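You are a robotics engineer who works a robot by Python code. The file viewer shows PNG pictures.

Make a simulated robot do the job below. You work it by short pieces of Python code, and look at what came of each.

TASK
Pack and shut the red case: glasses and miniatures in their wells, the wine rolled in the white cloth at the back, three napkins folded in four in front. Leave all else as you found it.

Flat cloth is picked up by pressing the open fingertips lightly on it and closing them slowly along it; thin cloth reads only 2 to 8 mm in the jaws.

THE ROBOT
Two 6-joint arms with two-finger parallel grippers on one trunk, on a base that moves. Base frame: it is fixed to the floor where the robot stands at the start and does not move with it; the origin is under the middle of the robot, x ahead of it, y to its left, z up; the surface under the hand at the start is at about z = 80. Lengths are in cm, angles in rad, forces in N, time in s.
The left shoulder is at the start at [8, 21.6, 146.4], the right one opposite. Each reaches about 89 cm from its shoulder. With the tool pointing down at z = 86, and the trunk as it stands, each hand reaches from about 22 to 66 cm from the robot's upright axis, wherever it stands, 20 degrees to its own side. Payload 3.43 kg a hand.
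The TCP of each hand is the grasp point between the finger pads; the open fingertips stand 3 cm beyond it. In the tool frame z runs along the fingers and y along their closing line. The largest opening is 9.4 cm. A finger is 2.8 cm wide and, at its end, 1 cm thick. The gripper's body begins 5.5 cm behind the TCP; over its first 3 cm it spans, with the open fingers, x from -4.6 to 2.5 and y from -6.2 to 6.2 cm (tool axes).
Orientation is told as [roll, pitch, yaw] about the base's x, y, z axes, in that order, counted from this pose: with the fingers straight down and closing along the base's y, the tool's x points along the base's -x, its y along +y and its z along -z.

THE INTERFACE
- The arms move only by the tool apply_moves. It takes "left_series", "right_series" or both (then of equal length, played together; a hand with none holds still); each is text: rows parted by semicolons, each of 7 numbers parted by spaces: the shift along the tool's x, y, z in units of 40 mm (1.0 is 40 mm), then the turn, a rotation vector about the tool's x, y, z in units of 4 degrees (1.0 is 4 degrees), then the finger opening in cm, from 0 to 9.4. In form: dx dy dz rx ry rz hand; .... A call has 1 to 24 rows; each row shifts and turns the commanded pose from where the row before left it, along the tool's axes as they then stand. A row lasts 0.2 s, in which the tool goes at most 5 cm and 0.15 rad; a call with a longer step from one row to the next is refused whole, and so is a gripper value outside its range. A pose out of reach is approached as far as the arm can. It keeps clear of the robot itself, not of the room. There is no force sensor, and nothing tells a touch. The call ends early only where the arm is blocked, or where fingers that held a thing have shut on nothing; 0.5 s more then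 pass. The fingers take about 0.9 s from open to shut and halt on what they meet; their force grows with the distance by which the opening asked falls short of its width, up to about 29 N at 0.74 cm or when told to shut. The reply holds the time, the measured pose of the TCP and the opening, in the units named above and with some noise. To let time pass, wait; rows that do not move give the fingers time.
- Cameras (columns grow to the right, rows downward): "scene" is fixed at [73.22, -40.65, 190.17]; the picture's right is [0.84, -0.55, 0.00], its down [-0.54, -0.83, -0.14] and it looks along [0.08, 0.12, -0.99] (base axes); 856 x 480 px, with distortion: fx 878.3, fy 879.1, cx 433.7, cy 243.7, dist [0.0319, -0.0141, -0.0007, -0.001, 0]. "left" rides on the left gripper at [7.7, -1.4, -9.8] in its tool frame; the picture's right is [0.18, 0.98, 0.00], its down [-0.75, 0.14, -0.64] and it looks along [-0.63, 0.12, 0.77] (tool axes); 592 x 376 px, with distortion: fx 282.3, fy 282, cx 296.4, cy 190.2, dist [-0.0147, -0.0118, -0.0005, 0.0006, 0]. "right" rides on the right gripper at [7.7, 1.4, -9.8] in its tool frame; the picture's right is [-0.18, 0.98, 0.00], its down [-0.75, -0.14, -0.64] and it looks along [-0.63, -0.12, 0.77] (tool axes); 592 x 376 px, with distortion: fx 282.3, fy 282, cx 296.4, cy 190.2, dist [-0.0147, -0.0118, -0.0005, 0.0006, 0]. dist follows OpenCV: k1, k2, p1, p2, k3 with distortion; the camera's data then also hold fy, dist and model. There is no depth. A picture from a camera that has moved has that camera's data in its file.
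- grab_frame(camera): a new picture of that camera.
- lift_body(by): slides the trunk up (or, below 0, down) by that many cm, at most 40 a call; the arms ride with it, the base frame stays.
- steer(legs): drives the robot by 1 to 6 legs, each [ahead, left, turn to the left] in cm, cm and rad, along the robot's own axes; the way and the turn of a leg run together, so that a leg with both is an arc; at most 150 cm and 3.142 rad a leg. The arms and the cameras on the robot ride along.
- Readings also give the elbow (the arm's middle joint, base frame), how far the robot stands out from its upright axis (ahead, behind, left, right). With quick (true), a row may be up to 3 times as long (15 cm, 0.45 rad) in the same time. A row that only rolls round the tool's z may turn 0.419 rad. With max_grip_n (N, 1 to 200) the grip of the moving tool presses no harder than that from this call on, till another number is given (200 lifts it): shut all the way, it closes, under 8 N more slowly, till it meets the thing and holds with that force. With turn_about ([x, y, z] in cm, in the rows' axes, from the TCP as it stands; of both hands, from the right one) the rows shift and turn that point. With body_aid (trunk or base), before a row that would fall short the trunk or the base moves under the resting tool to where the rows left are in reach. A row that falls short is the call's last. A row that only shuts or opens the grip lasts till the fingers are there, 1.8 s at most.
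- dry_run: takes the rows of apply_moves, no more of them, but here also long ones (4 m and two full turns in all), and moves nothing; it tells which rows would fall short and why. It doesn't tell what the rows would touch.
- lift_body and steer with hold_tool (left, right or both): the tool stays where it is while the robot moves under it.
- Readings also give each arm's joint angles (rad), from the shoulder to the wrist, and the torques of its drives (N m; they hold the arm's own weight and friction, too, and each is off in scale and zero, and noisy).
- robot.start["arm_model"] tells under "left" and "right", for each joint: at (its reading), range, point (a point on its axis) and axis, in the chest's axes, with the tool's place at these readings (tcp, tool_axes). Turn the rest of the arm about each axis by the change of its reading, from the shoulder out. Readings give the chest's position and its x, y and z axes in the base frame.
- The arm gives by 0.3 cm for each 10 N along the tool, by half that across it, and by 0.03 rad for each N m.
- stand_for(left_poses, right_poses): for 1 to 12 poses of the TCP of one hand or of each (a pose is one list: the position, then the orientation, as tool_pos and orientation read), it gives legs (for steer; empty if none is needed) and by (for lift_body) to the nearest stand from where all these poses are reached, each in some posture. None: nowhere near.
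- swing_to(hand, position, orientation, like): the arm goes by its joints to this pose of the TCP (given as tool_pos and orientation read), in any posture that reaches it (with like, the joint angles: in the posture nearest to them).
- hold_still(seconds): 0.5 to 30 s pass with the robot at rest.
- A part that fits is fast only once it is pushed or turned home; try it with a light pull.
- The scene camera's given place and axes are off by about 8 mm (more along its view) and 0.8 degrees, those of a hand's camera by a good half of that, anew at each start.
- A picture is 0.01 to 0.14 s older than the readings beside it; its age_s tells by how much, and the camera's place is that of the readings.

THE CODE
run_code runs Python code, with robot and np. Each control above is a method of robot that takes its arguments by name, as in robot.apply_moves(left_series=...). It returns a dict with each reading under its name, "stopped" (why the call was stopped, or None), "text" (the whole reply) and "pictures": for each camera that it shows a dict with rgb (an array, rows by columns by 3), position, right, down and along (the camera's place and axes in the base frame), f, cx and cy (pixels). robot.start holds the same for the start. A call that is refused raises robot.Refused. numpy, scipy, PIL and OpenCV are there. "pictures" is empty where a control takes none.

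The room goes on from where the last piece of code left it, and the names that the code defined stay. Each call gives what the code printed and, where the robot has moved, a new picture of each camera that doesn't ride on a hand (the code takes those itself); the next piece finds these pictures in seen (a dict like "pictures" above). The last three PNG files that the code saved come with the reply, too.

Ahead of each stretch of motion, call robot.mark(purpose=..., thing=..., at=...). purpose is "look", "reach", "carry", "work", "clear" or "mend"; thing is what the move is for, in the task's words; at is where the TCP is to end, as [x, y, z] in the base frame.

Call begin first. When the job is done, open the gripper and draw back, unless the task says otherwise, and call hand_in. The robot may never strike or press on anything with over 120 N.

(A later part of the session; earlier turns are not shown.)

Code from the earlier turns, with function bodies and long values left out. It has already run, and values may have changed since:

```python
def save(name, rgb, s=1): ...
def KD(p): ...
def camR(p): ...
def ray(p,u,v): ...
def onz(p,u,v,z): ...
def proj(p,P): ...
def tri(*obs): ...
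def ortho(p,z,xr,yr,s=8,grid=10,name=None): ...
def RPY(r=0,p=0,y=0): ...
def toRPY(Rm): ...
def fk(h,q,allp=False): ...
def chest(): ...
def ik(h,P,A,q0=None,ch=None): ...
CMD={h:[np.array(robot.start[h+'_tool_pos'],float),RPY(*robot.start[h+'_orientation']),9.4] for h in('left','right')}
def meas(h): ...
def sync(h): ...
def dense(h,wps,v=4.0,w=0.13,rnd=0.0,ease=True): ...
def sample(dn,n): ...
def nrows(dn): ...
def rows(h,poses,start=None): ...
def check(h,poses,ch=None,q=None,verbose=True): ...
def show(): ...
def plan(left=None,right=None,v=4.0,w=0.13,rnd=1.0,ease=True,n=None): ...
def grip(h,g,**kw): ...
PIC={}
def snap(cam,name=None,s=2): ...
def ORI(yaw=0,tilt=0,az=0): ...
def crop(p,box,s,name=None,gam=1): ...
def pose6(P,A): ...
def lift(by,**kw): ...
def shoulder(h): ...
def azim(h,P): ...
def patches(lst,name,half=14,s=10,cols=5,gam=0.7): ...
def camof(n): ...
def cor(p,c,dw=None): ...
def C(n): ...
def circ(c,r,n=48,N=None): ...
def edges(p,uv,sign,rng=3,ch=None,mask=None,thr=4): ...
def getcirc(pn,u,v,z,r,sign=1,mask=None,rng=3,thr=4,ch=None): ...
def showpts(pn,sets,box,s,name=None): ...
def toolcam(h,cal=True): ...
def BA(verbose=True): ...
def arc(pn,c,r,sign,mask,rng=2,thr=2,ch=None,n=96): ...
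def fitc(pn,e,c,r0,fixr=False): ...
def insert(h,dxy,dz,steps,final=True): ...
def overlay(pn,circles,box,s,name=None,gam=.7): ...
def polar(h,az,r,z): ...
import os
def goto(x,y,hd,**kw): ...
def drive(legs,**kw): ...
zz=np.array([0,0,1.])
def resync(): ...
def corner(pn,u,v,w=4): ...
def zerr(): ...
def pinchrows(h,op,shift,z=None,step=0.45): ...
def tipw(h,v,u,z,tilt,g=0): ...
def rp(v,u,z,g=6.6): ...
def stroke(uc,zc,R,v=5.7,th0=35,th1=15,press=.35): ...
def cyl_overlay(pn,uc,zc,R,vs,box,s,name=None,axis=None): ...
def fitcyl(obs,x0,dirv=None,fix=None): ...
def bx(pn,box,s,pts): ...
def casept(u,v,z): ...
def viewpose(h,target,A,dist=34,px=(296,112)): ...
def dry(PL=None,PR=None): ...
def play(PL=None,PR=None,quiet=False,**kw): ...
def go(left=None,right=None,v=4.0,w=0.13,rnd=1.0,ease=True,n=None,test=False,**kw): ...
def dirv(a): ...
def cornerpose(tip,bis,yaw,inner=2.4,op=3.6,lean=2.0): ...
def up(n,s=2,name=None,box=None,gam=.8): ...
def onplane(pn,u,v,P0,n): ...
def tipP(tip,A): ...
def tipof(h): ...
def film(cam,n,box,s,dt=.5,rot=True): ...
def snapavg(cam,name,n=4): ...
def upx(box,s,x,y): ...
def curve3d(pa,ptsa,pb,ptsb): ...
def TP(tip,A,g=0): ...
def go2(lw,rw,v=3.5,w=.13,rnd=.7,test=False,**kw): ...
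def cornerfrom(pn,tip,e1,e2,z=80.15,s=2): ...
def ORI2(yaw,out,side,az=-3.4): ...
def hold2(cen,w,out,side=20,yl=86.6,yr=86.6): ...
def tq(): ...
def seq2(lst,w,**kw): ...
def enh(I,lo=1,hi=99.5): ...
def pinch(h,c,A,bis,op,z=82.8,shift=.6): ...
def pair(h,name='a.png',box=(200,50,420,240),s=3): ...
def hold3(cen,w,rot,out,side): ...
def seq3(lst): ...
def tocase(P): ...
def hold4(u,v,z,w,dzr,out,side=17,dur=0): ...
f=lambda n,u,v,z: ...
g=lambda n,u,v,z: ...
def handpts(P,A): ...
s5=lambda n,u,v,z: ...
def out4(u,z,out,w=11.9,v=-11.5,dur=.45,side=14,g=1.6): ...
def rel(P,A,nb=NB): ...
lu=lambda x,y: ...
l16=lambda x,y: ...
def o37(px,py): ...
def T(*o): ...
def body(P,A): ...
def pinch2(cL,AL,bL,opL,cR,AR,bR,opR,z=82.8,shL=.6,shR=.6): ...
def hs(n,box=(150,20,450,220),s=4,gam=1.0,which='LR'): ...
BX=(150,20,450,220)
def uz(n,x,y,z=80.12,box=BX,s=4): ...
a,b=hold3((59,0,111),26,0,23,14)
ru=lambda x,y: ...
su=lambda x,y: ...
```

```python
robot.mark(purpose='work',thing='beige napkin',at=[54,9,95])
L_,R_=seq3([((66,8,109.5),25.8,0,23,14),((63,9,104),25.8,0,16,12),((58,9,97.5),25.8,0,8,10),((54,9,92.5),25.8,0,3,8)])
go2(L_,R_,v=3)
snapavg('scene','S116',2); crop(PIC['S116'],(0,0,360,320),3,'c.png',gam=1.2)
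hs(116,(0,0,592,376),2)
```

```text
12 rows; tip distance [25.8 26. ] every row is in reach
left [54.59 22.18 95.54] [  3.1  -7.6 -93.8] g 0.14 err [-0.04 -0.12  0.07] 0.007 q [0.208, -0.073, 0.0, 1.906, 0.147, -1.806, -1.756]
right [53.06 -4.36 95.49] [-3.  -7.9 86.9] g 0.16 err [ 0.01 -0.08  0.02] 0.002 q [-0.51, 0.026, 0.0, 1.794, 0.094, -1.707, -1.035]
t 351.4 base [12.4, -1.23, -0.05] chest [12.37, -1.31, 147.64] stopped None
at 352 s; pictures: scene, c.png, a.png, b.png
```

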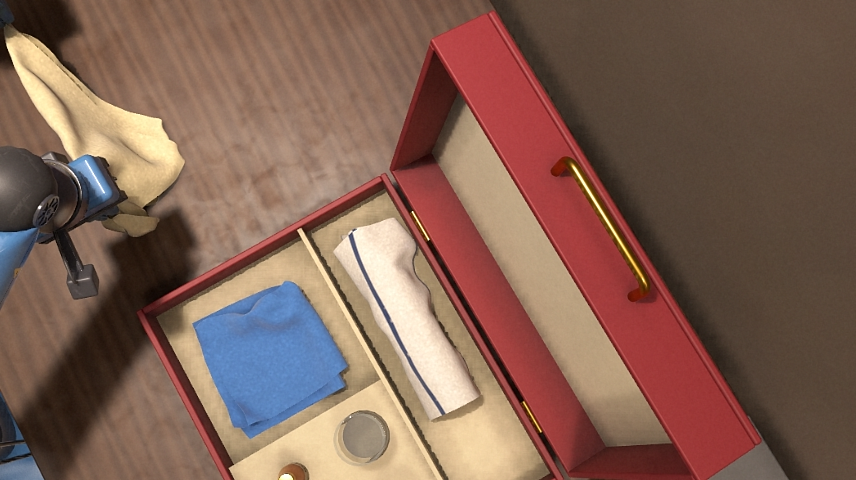

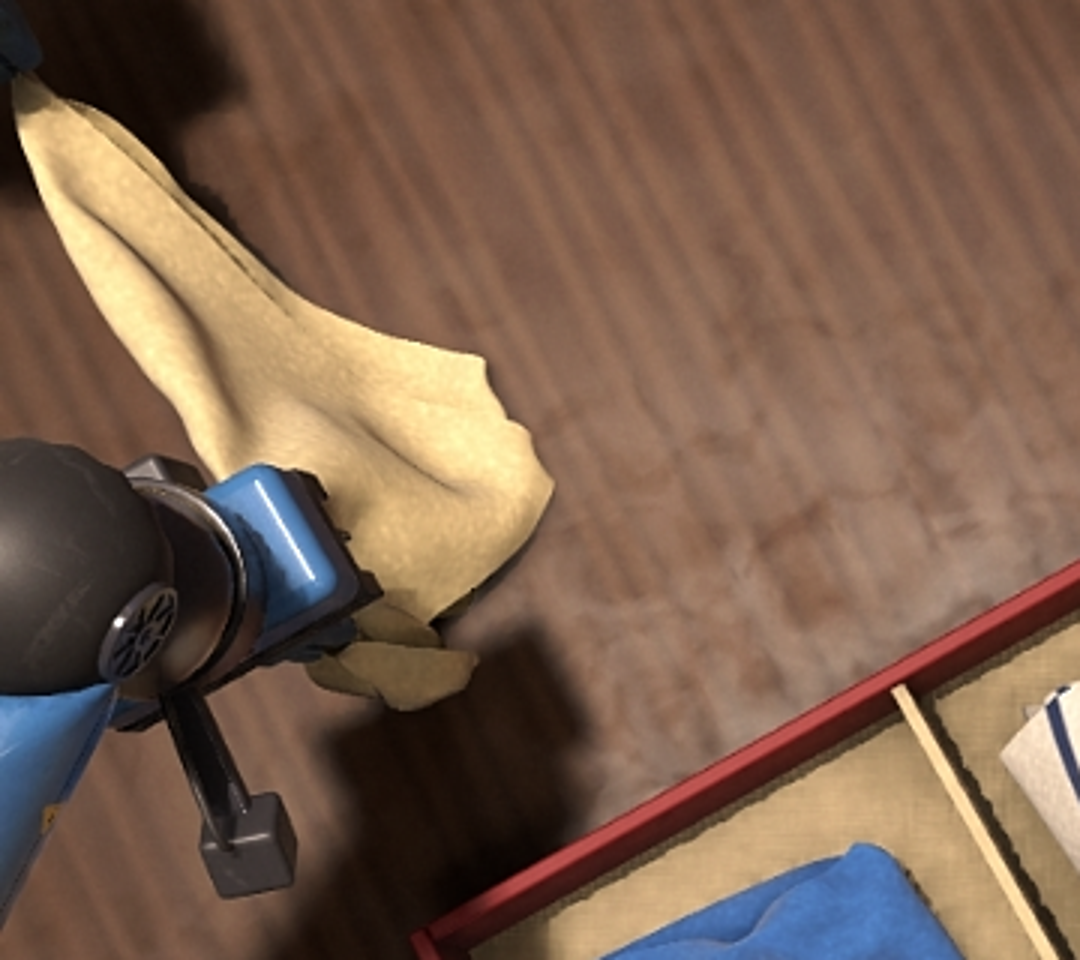

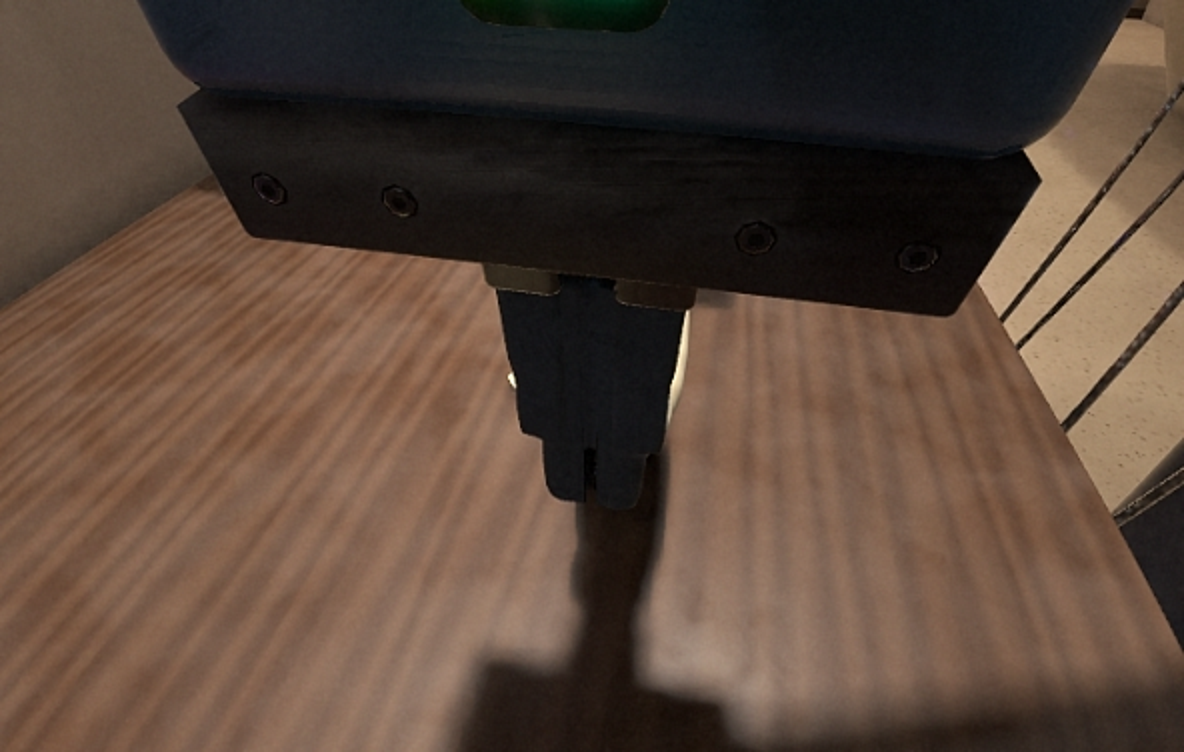

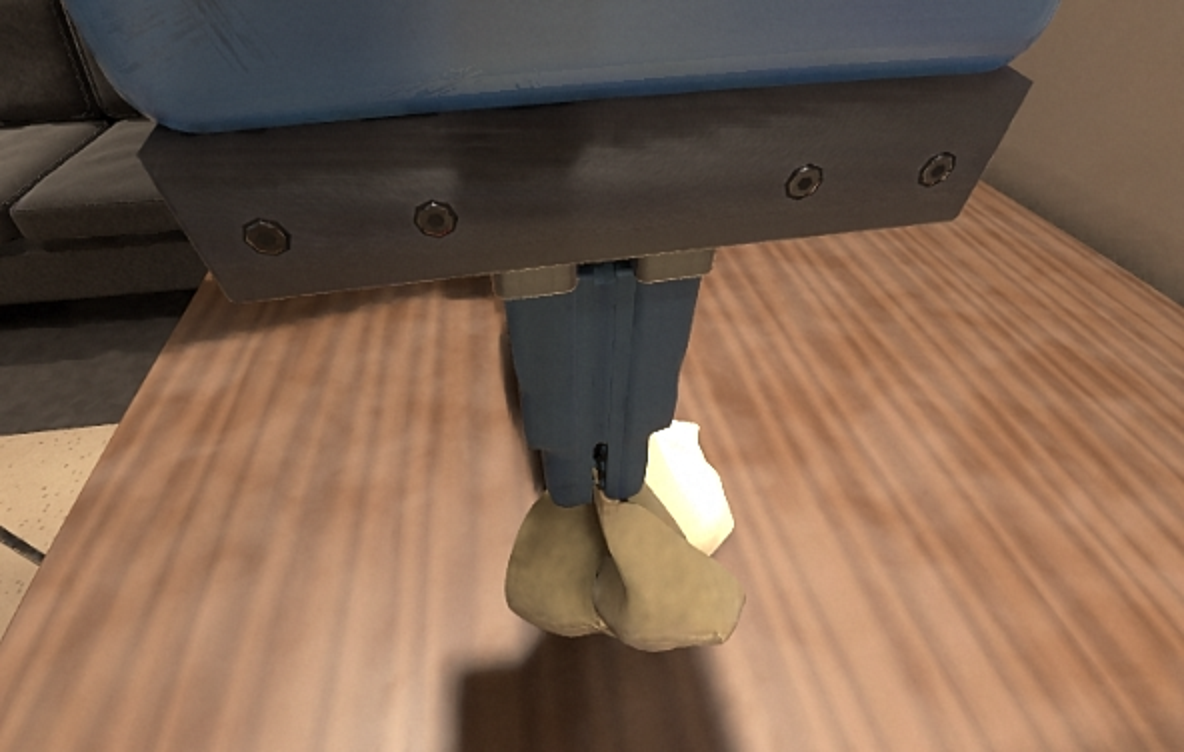

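```python
L_,R_=seq3([((51.5,9,90),25.8,0,3,6),((52,9,87.5),25.8,0,5,4)])
go2(L_,R_,v=2)
snapavg('scene','S117',2); crop(PIC['S117'],(0,0,360,320),3,'c.png',gam=1.2)
hs(117,(0,0,592,376),2)
```

```text
5 rows; tip distance [25.8 25.8] every row is in reach
left [52.45 22.02 90.58] [  5.   -4.  -93.5] g 0.14 err [-0.07 -0.08  0.1 ] 0.004 q [0.175, -0.168, 0.0, 1.843, 0.084, -1.604, -1.749]
right [50.86 -4.17 90.51] [-4.7 -4.1 87.1] g 0.16 err [-0.1  -0.1   0.03] 0.006 q [-0.585, -0.026, 0.0, 1.7, 0.014, -1.566, -0.981]
t 353.1 base [12.4, -1.23, -0.05] chest [12.34, -1.31, 147.64] stopped None
at 353 s; pictures: scene, c.png, a.png, b.png
```

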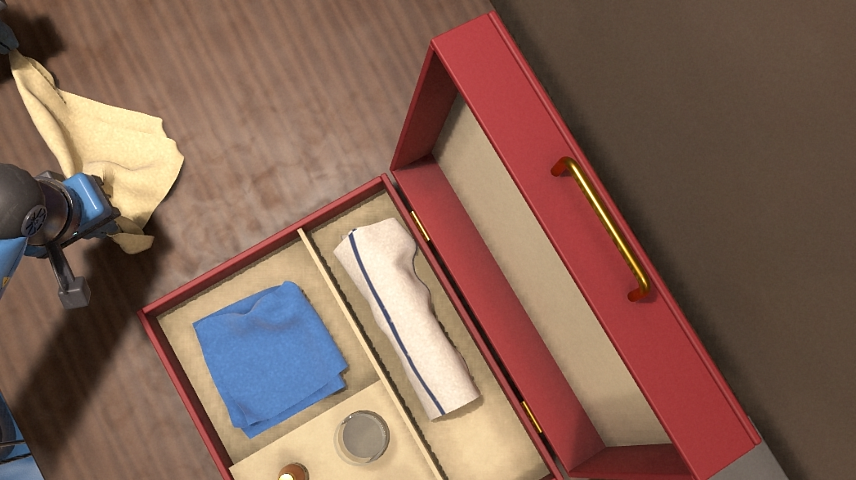

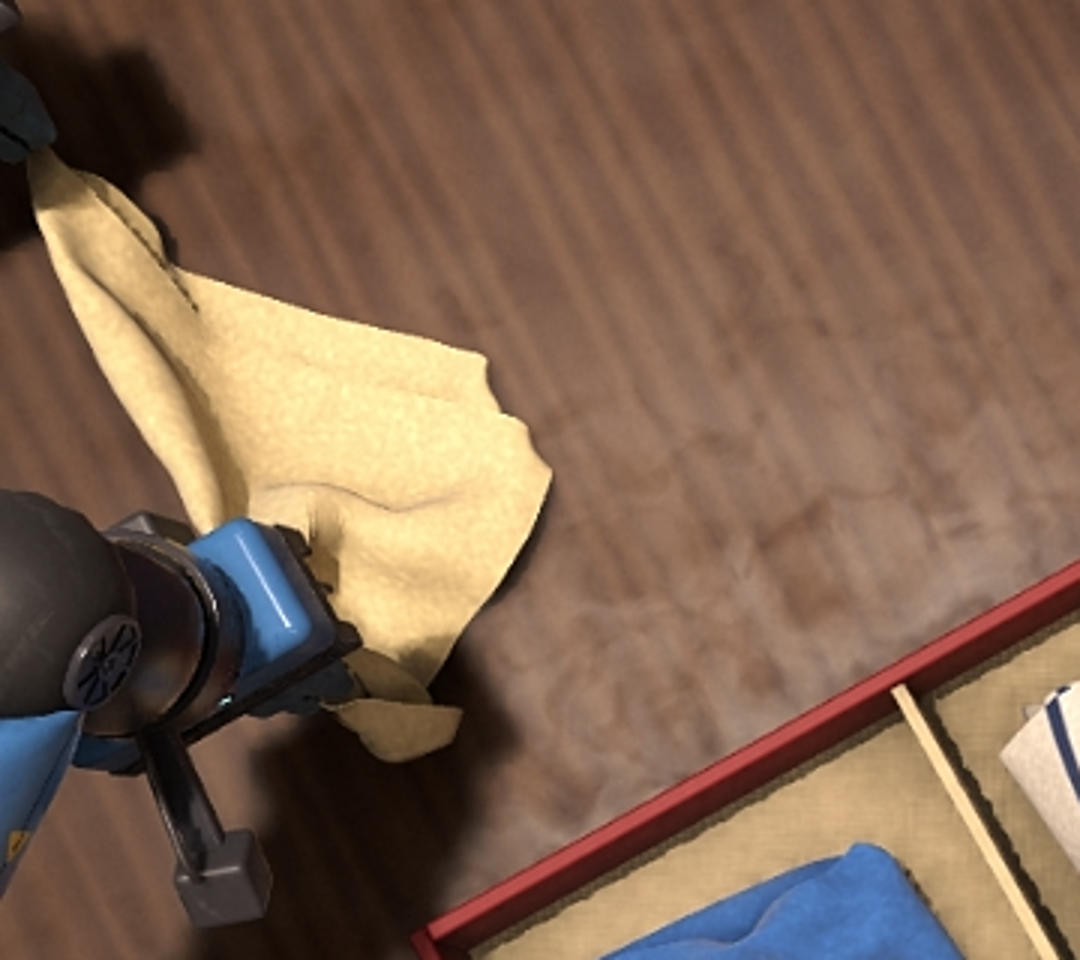

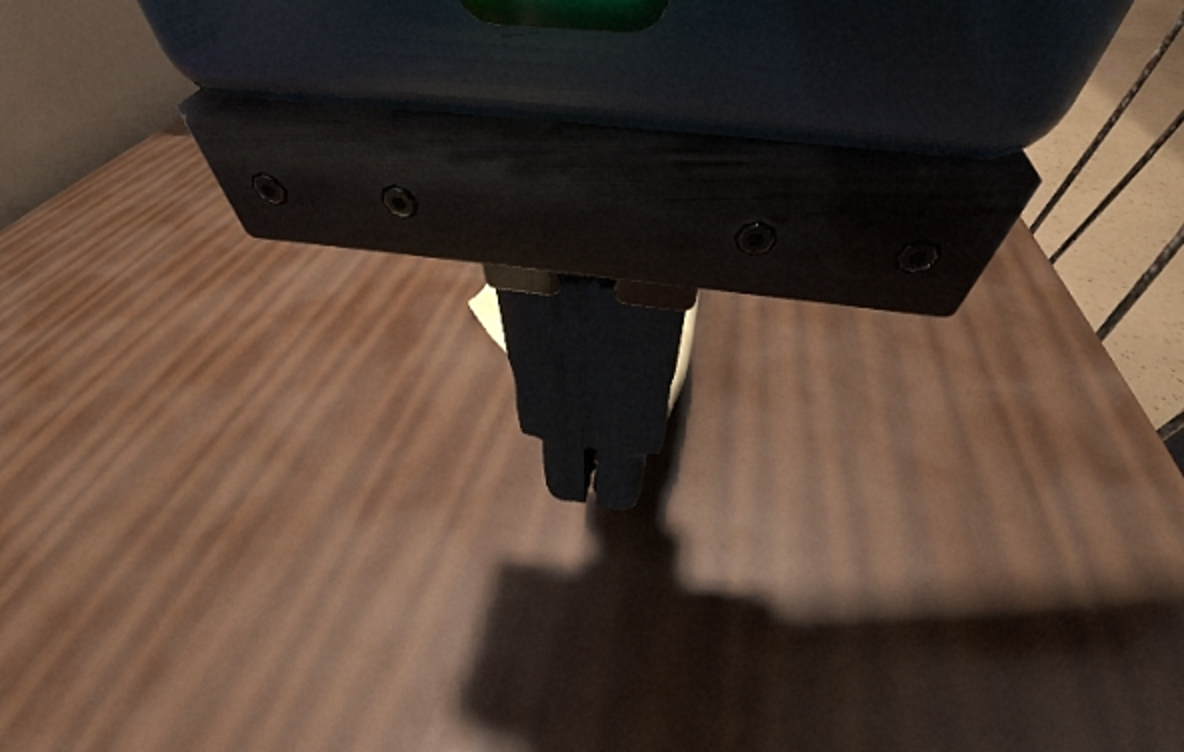

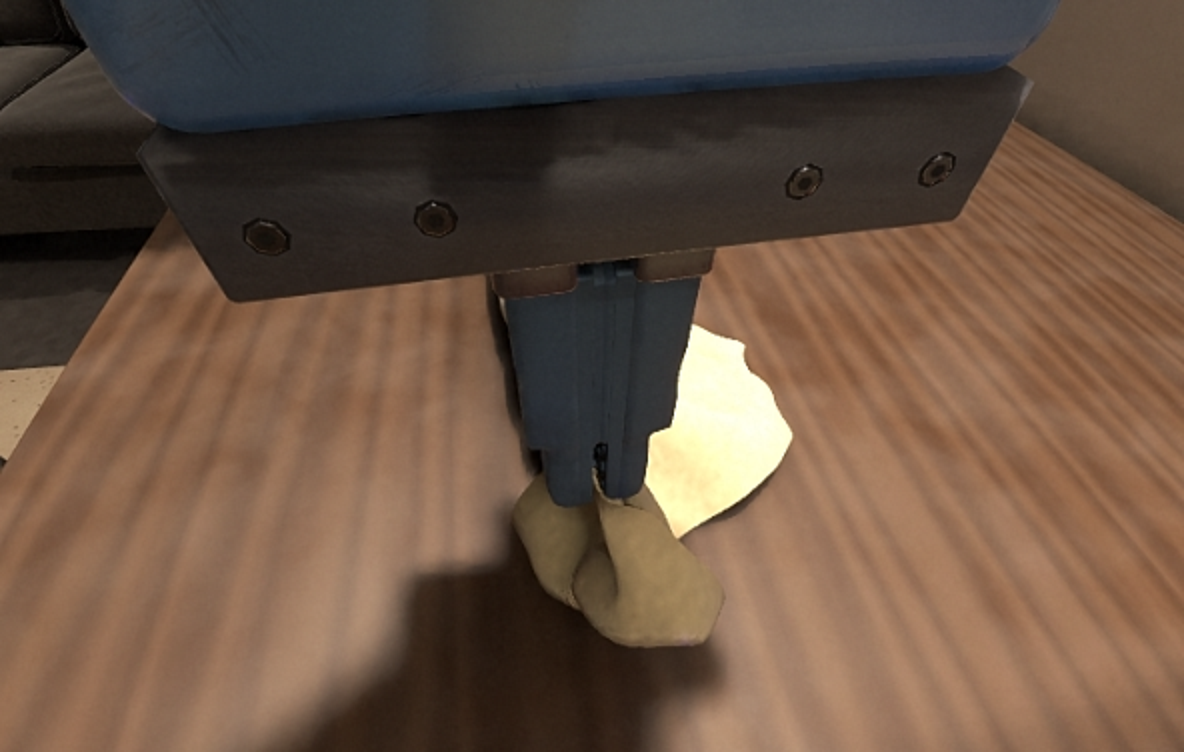

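```python
L_,R_=seq3([((48.5,9,83.3),25.5,0,3,2)])
go2(L_,R_,v=2,quiet=True)
P,A,_=CMD['right']
robot.mark(purpose='clear',thing='beige napkin',at=[47,-9,98])
play(None,[(P,A,3.6)],quiet=True)
Av=ORI2(75,8,10)
go(right=[(P+zz*3.5,A,3.6),(np.array([47,-8,97.]),Av,4.0)],v=3)
snapavg('scene','S118',2); crop(PIC['S118'],(0,0,360,320),3,'c.png',gam=1.2)
hs(118,(0,0,592,376),2,which='R',gam=1.3)
```

```text
4 rows; tip distance [25.5 25.7] every row is in reach
left [49.02 21.76 86.37] [  3.   -1.8 -93.4] g 0.14 err [-0.09 -0.08  0.08] 0.004 q [0.148, -0.237, 0.0, 1.777, 0.04, -1.492, -1.731]
right [46.93 -8.1  97.03] [ -5.9 -11.6  76.4] g 3.88 err [-0.07 -0.1   0.03] 0.006 q [-0.49, -0.218, 0.0, 2.08, 0.093, -1.653, -0.864]
t 356.8 base [12.39, -1.23, -0.05] chest [12.36, -1.31, 147.64] stopped None
at 357 s; pictures: scene, c.png, b.png
```

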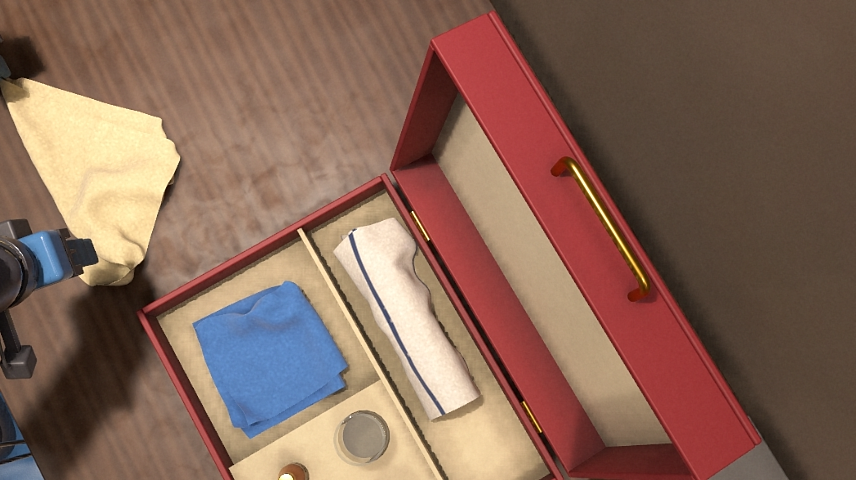

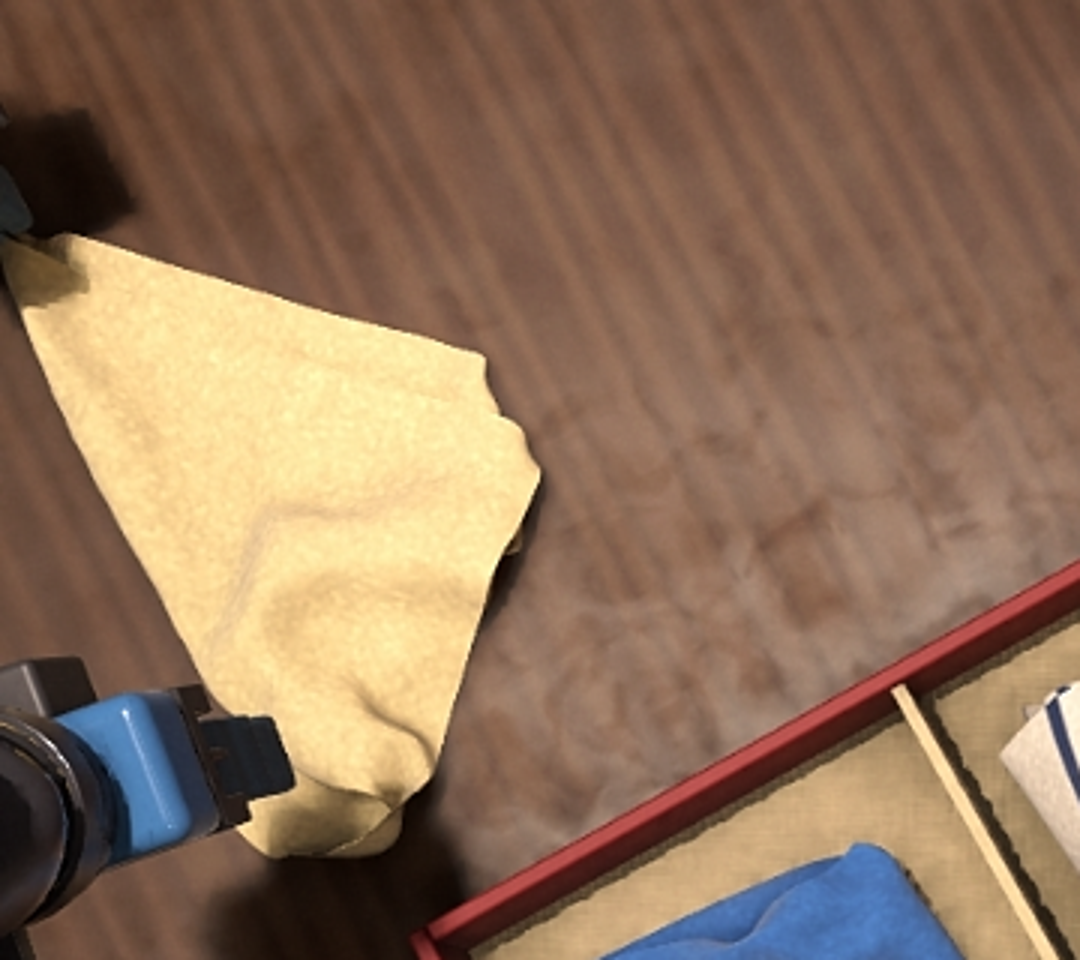

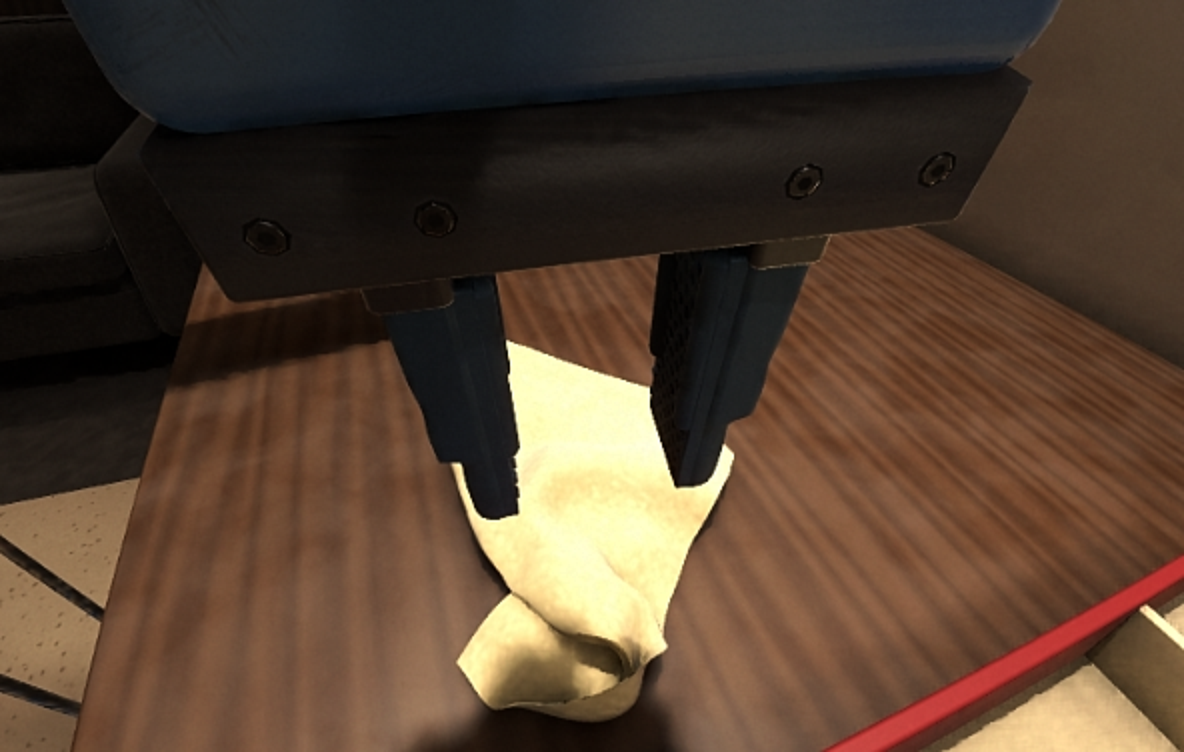

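```python
snapavg('right','R119',4); snapavg('scene','S119',6)
up('R119',9,'a.png',(240,5,380,110),gam=1.6); crop(PIC['S119'],(80,95,200,215),9,'b.png',gam=2.2)
ortho(C('S119'),80.3,(40,68),(-12,26),28,5,'c.png')
```

```text
at 357 s; pictures: a.png, b.png, c.png
```

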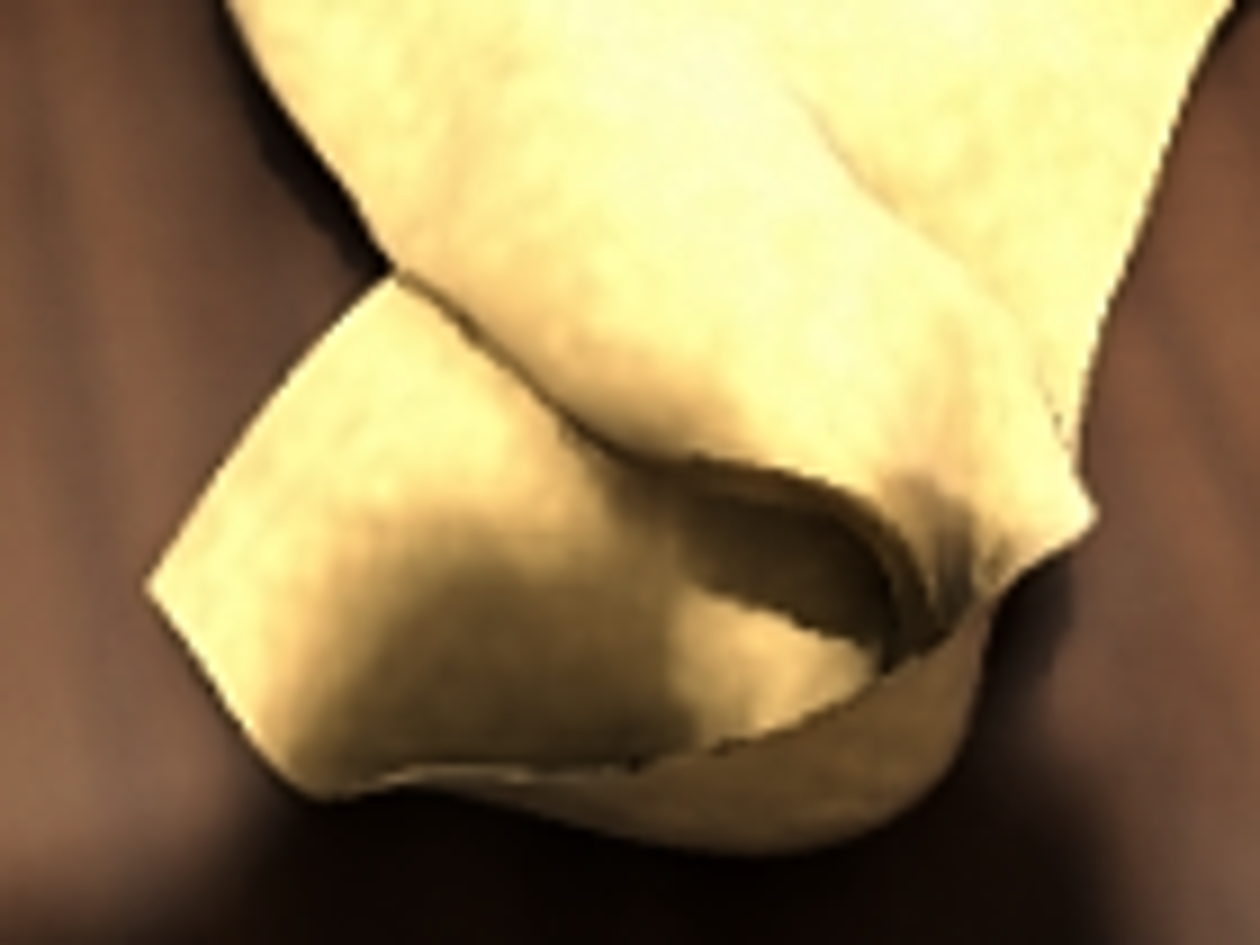

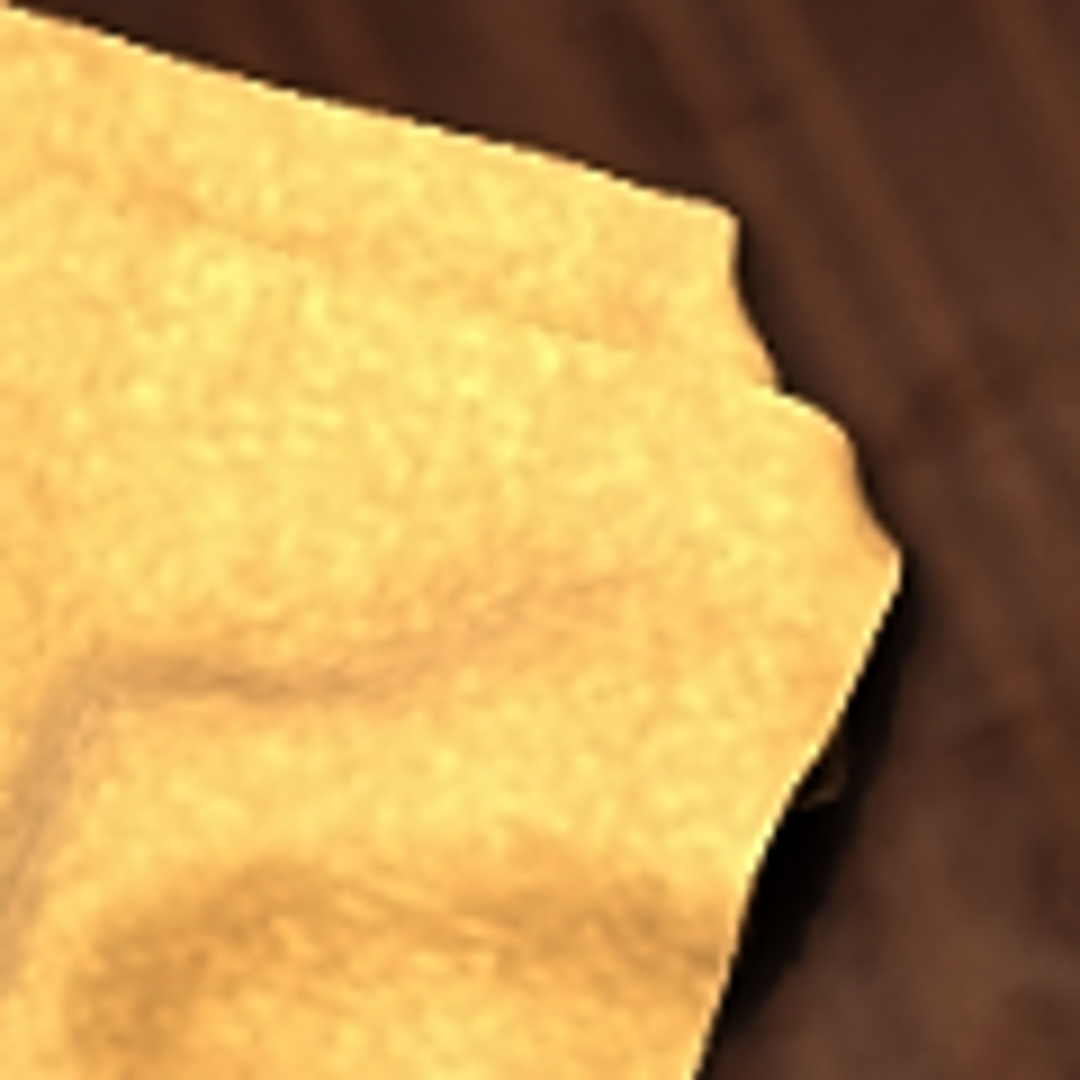

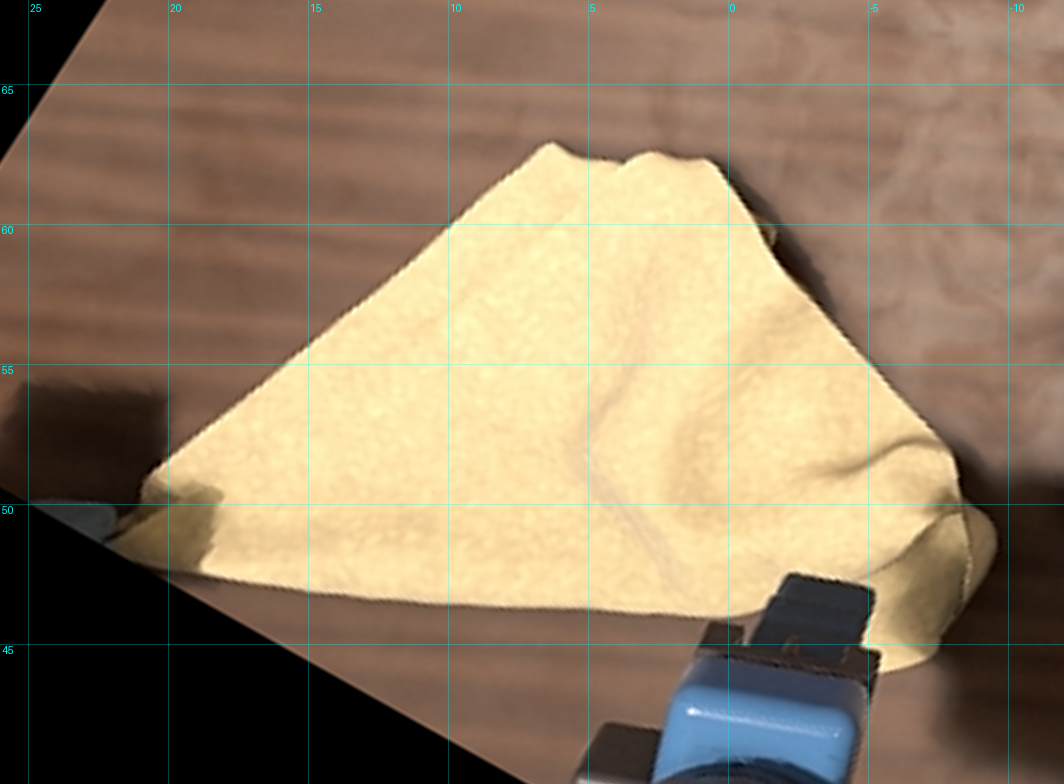

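```python
robot.mark(purpose='work',thing='beige napkin',at=[40,27,87])
P,A,_=CMD['left']
go(left=[(np.array([39.8,27.5,86.3]),ORI2(-100,0,0),0)],right=[(np.array([55,-4,97.]),ORI2(80,3,10),4.0)],v=2.2)
snapavg('scene','S120',3); ortho(C('S120'),80.3,(36,68),(-12,30),26,5,'c.png')
hs(120,(0,0,592,376),2,which='R',gam=1.5)
```

```text
left hand would fall short: row 5, 6 (row 5: the arm would meet the robot's body; short by 0.4 cm and 0.0 rad; no clear posture reaches the last pose from here; it does with the base 7.1 cm ahead and 7.1 to the left; it does with the tool turned by [0.052, 0.262, 0.0] rad about the base axes; with body_aid the robot looks for a place from which the rows are in reach)
Traceback (most recent call last):
  File "code139", line 3, in <module>
    go(left=[(np.array([39.8,27.5,86.3]),ORI2(-100,0,0),0)],right=[(np.array([55,-4,97.]),ORI2(80,3,10),4.0)],v=2.2)
    ~~^^^^^^^^^^^^^^^^^^^^^^^^^^^^^^^^^^^^^^^^^^^^^^^^^^^^^^^^^^^^^^^^^^^^^^^^^^^^^^^^^^^^^^^^^^^^^^^^^^^^^^^^^^^^^^
  File "code64", line 7, in go
    if 'fall short' in t: print(t); raise RuntimeError('unreachable')
                                    ^^^^^^^^^^^^^^^^^^^^^^^^^^^^^^^^^
RuntimeError: unreachable
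at 357 s; pictures: scene
```

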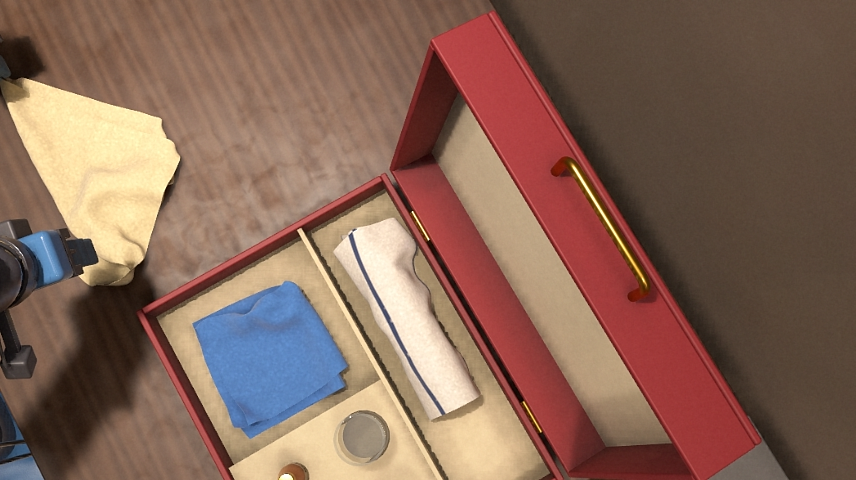

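```python
robot.mark(purpose='work',thing='beige napkin',at=[41,27,86])
go(left=[TP(np.array([39.8,27,83.3]),ORI2(-100,-17,0))],right=[(np.array([55,-4,97.]),ORI2(80,3,10),4.0)],v=2.2)
snapavg('scene','S120',3); ortho(C('S120'),80.3,(36,68),(-12,30),26,5,'c.png')
hs(120,(0,0,592,376),2,which='R',gam=1.5)
```

```text
left [40.68 26.88 86.27] [-16.9  -1.6 -99.7] g 0.14 err [ 0.   -0.07  0.1 ] 0.006 q [0.305, -0.251, 0.0, 1.758, -0.098, -1.787, -2.007]
right [54.99 -4.12 97.04] [ -1.7 -10.1  80.6] g 3.88 err [-0.01 -0.12  0.04] 0.006 q [-0.475, 0.073, 0.0, 1.785, 0.133, -1.733, -0.949]
t 358.4 base [12.4, -1.23, -0.05] chest [12.42, -1.28, 147.64] stopped None
at 358 s; pictures: scene, c.png, b.png
```

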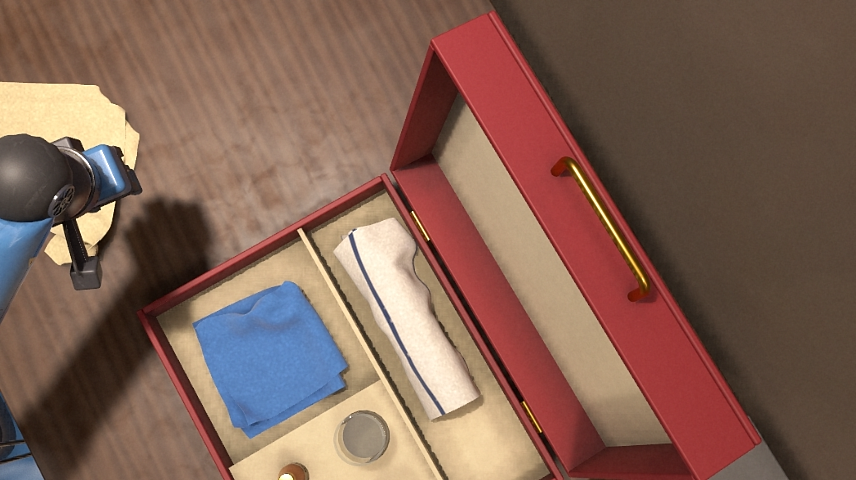

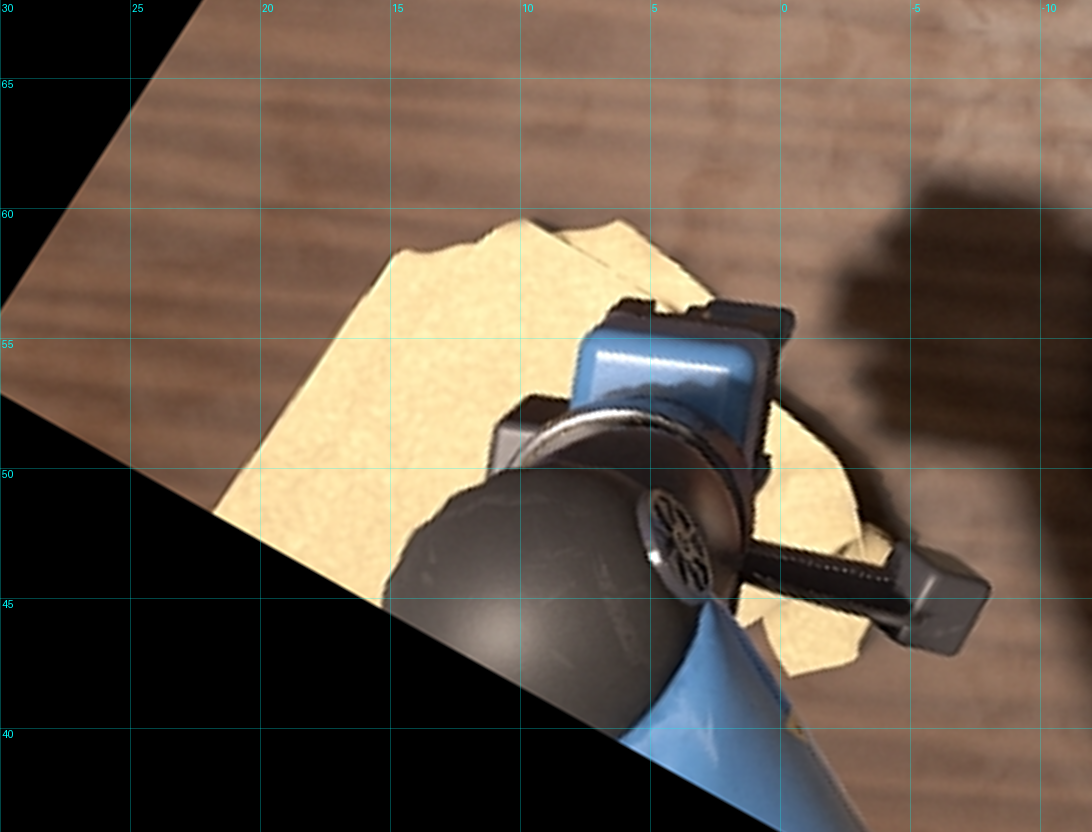

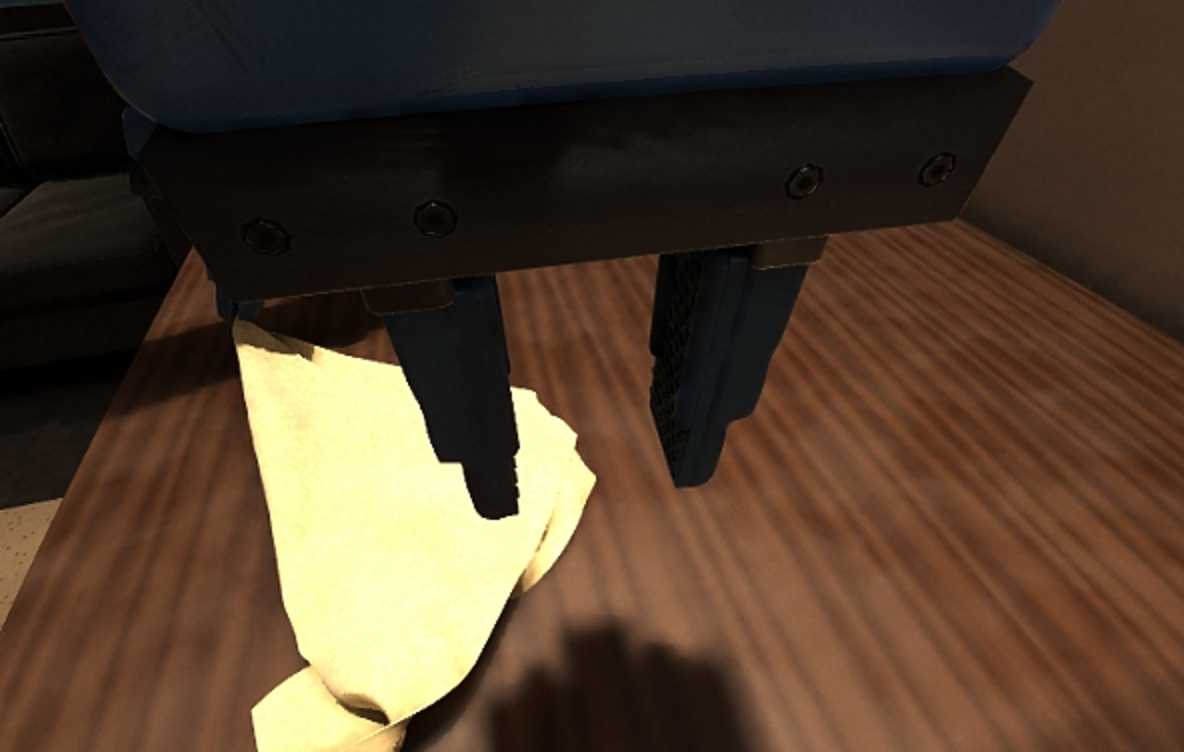

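```python
robot.mark(purpose='reach',thing='beige napkin',at=[57,15,90])
lift(-6,hold_tool='left')
go(right=[(np.array([57,14.5,90.]),ORI(146),3.6)],v=3.5)
snapavg('right','R121',3); up('R121',4,'b.png',BX,gam=2.0)
```

```text
left [40.67 26.87 86.3 ] [-16.9  -1.6 -99.7] g 0.14 err [-0.01 -0.08  0.13] 0.006 q [0.305, -0.265, 0.0, 1.96, -0.105, -1.972, -2.026]
right [54.96 -4.09 91.04] [ -1.8 -10.2  80.6] g 3.88 err [0. 0. 0.] 0.0 q [-0.476, 0.073, 0.0, 1.785, 0.131, -1.73, -0.946]
t 359.9 base [12.4, -1.23, -0.05] chest [12.38, -1.32, 141.64] stopped None
left [40.66 26.87 86.27] [-16.9  -1.6 -99.7] g 0.14 err [-0.02 -0.08  0.1 ] 0.006 q [0.305, -0.265, 0.0, 1.958, -0.105, -1.97, -2.026]
right [57.06 14.44 90.08] [  0.    0.3 145.7] g 3.56 err [ 0.06 -0.06  0.08] 0.007 q [-0.836, 0.527, 0.0, 1.11, -0.005, -1.635, -1.758]
t 362.4 base [12.4, -1.23, -0.05] chest [12.36, -1.32, 141.64] stopped None
at 362 s; pictures: scene, b.png
```

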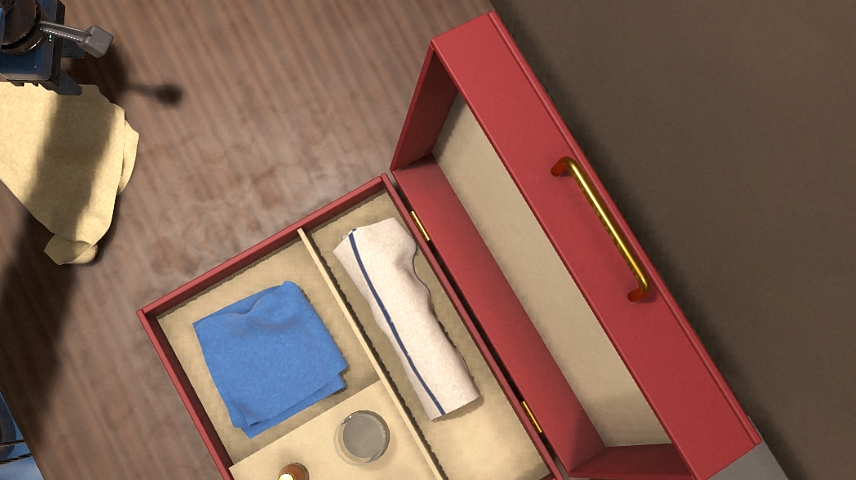

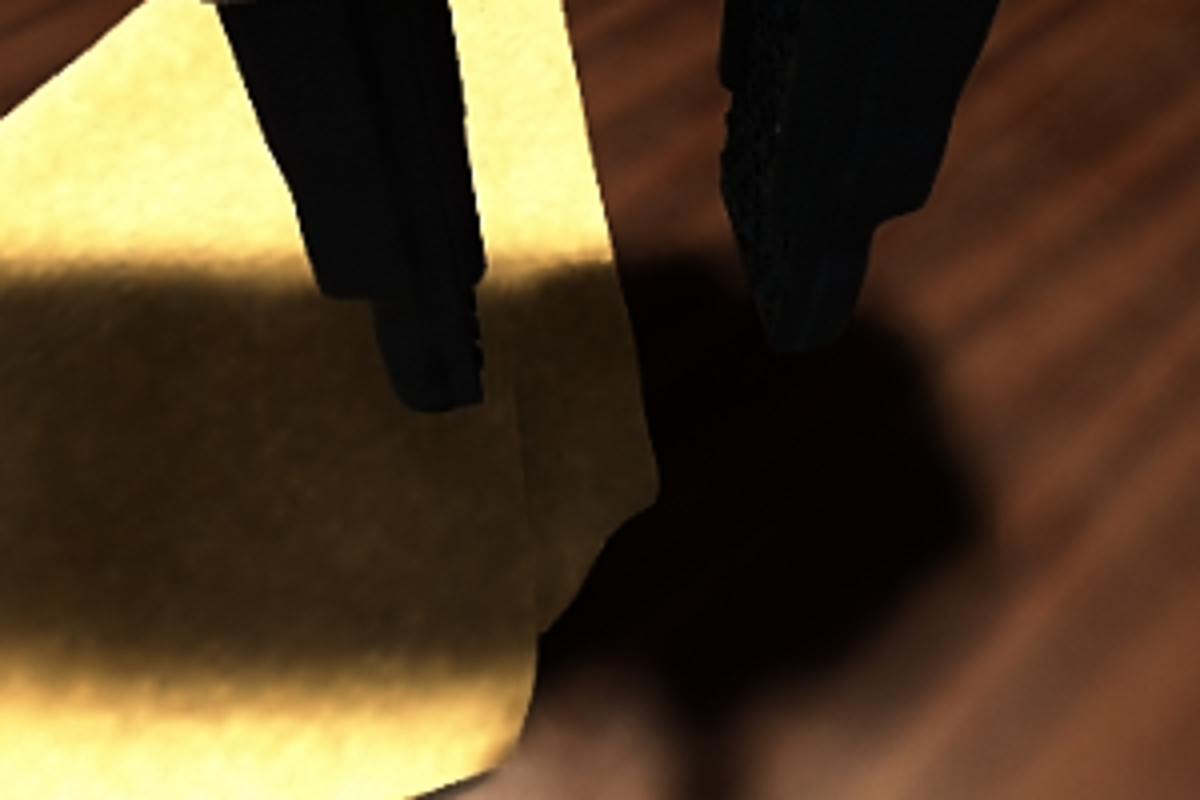

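```python
snapavg('scene','S121',4)
for p in((657,490),(635,345),(600,190),(565,10),(517,380),(530,520),(540,640)): print(p,uz('R121',*p,80.3).round(2))
crop(PIC['S121'],(40,70,160,160),9,'a.png',gam=1.5)
up('R121',3,'b.png',(120,0,480,260),gam=.9)
r121=lambda x,y:(C('R121'),)+upx(BX,4,x,y)
P=np.array([68-250/26,30-398/26,80.3]); u,v=proj(C('S120'),P[None])[0]; T(r121(657,492),(C('S120'),u,v))
```

```text
(657, 490) [57.76 14.87 80.3 ]
(635, 345) [55.46 16.65 80.3 ]
(600, 190) [52.33 18.77 80.3 ]
(565, 10) [47.8  21.99 80.3 ]
(517, 380) [54.4  14.53 80.3 ]
(530, 520) [56.56 12.9  80.3 ]
(540, 640) [58.15 11.69 80.3 ]
[58.27 14.4  81.23] [0.28, 0.28]
at 362 s; pictures: a.png, b.png
```

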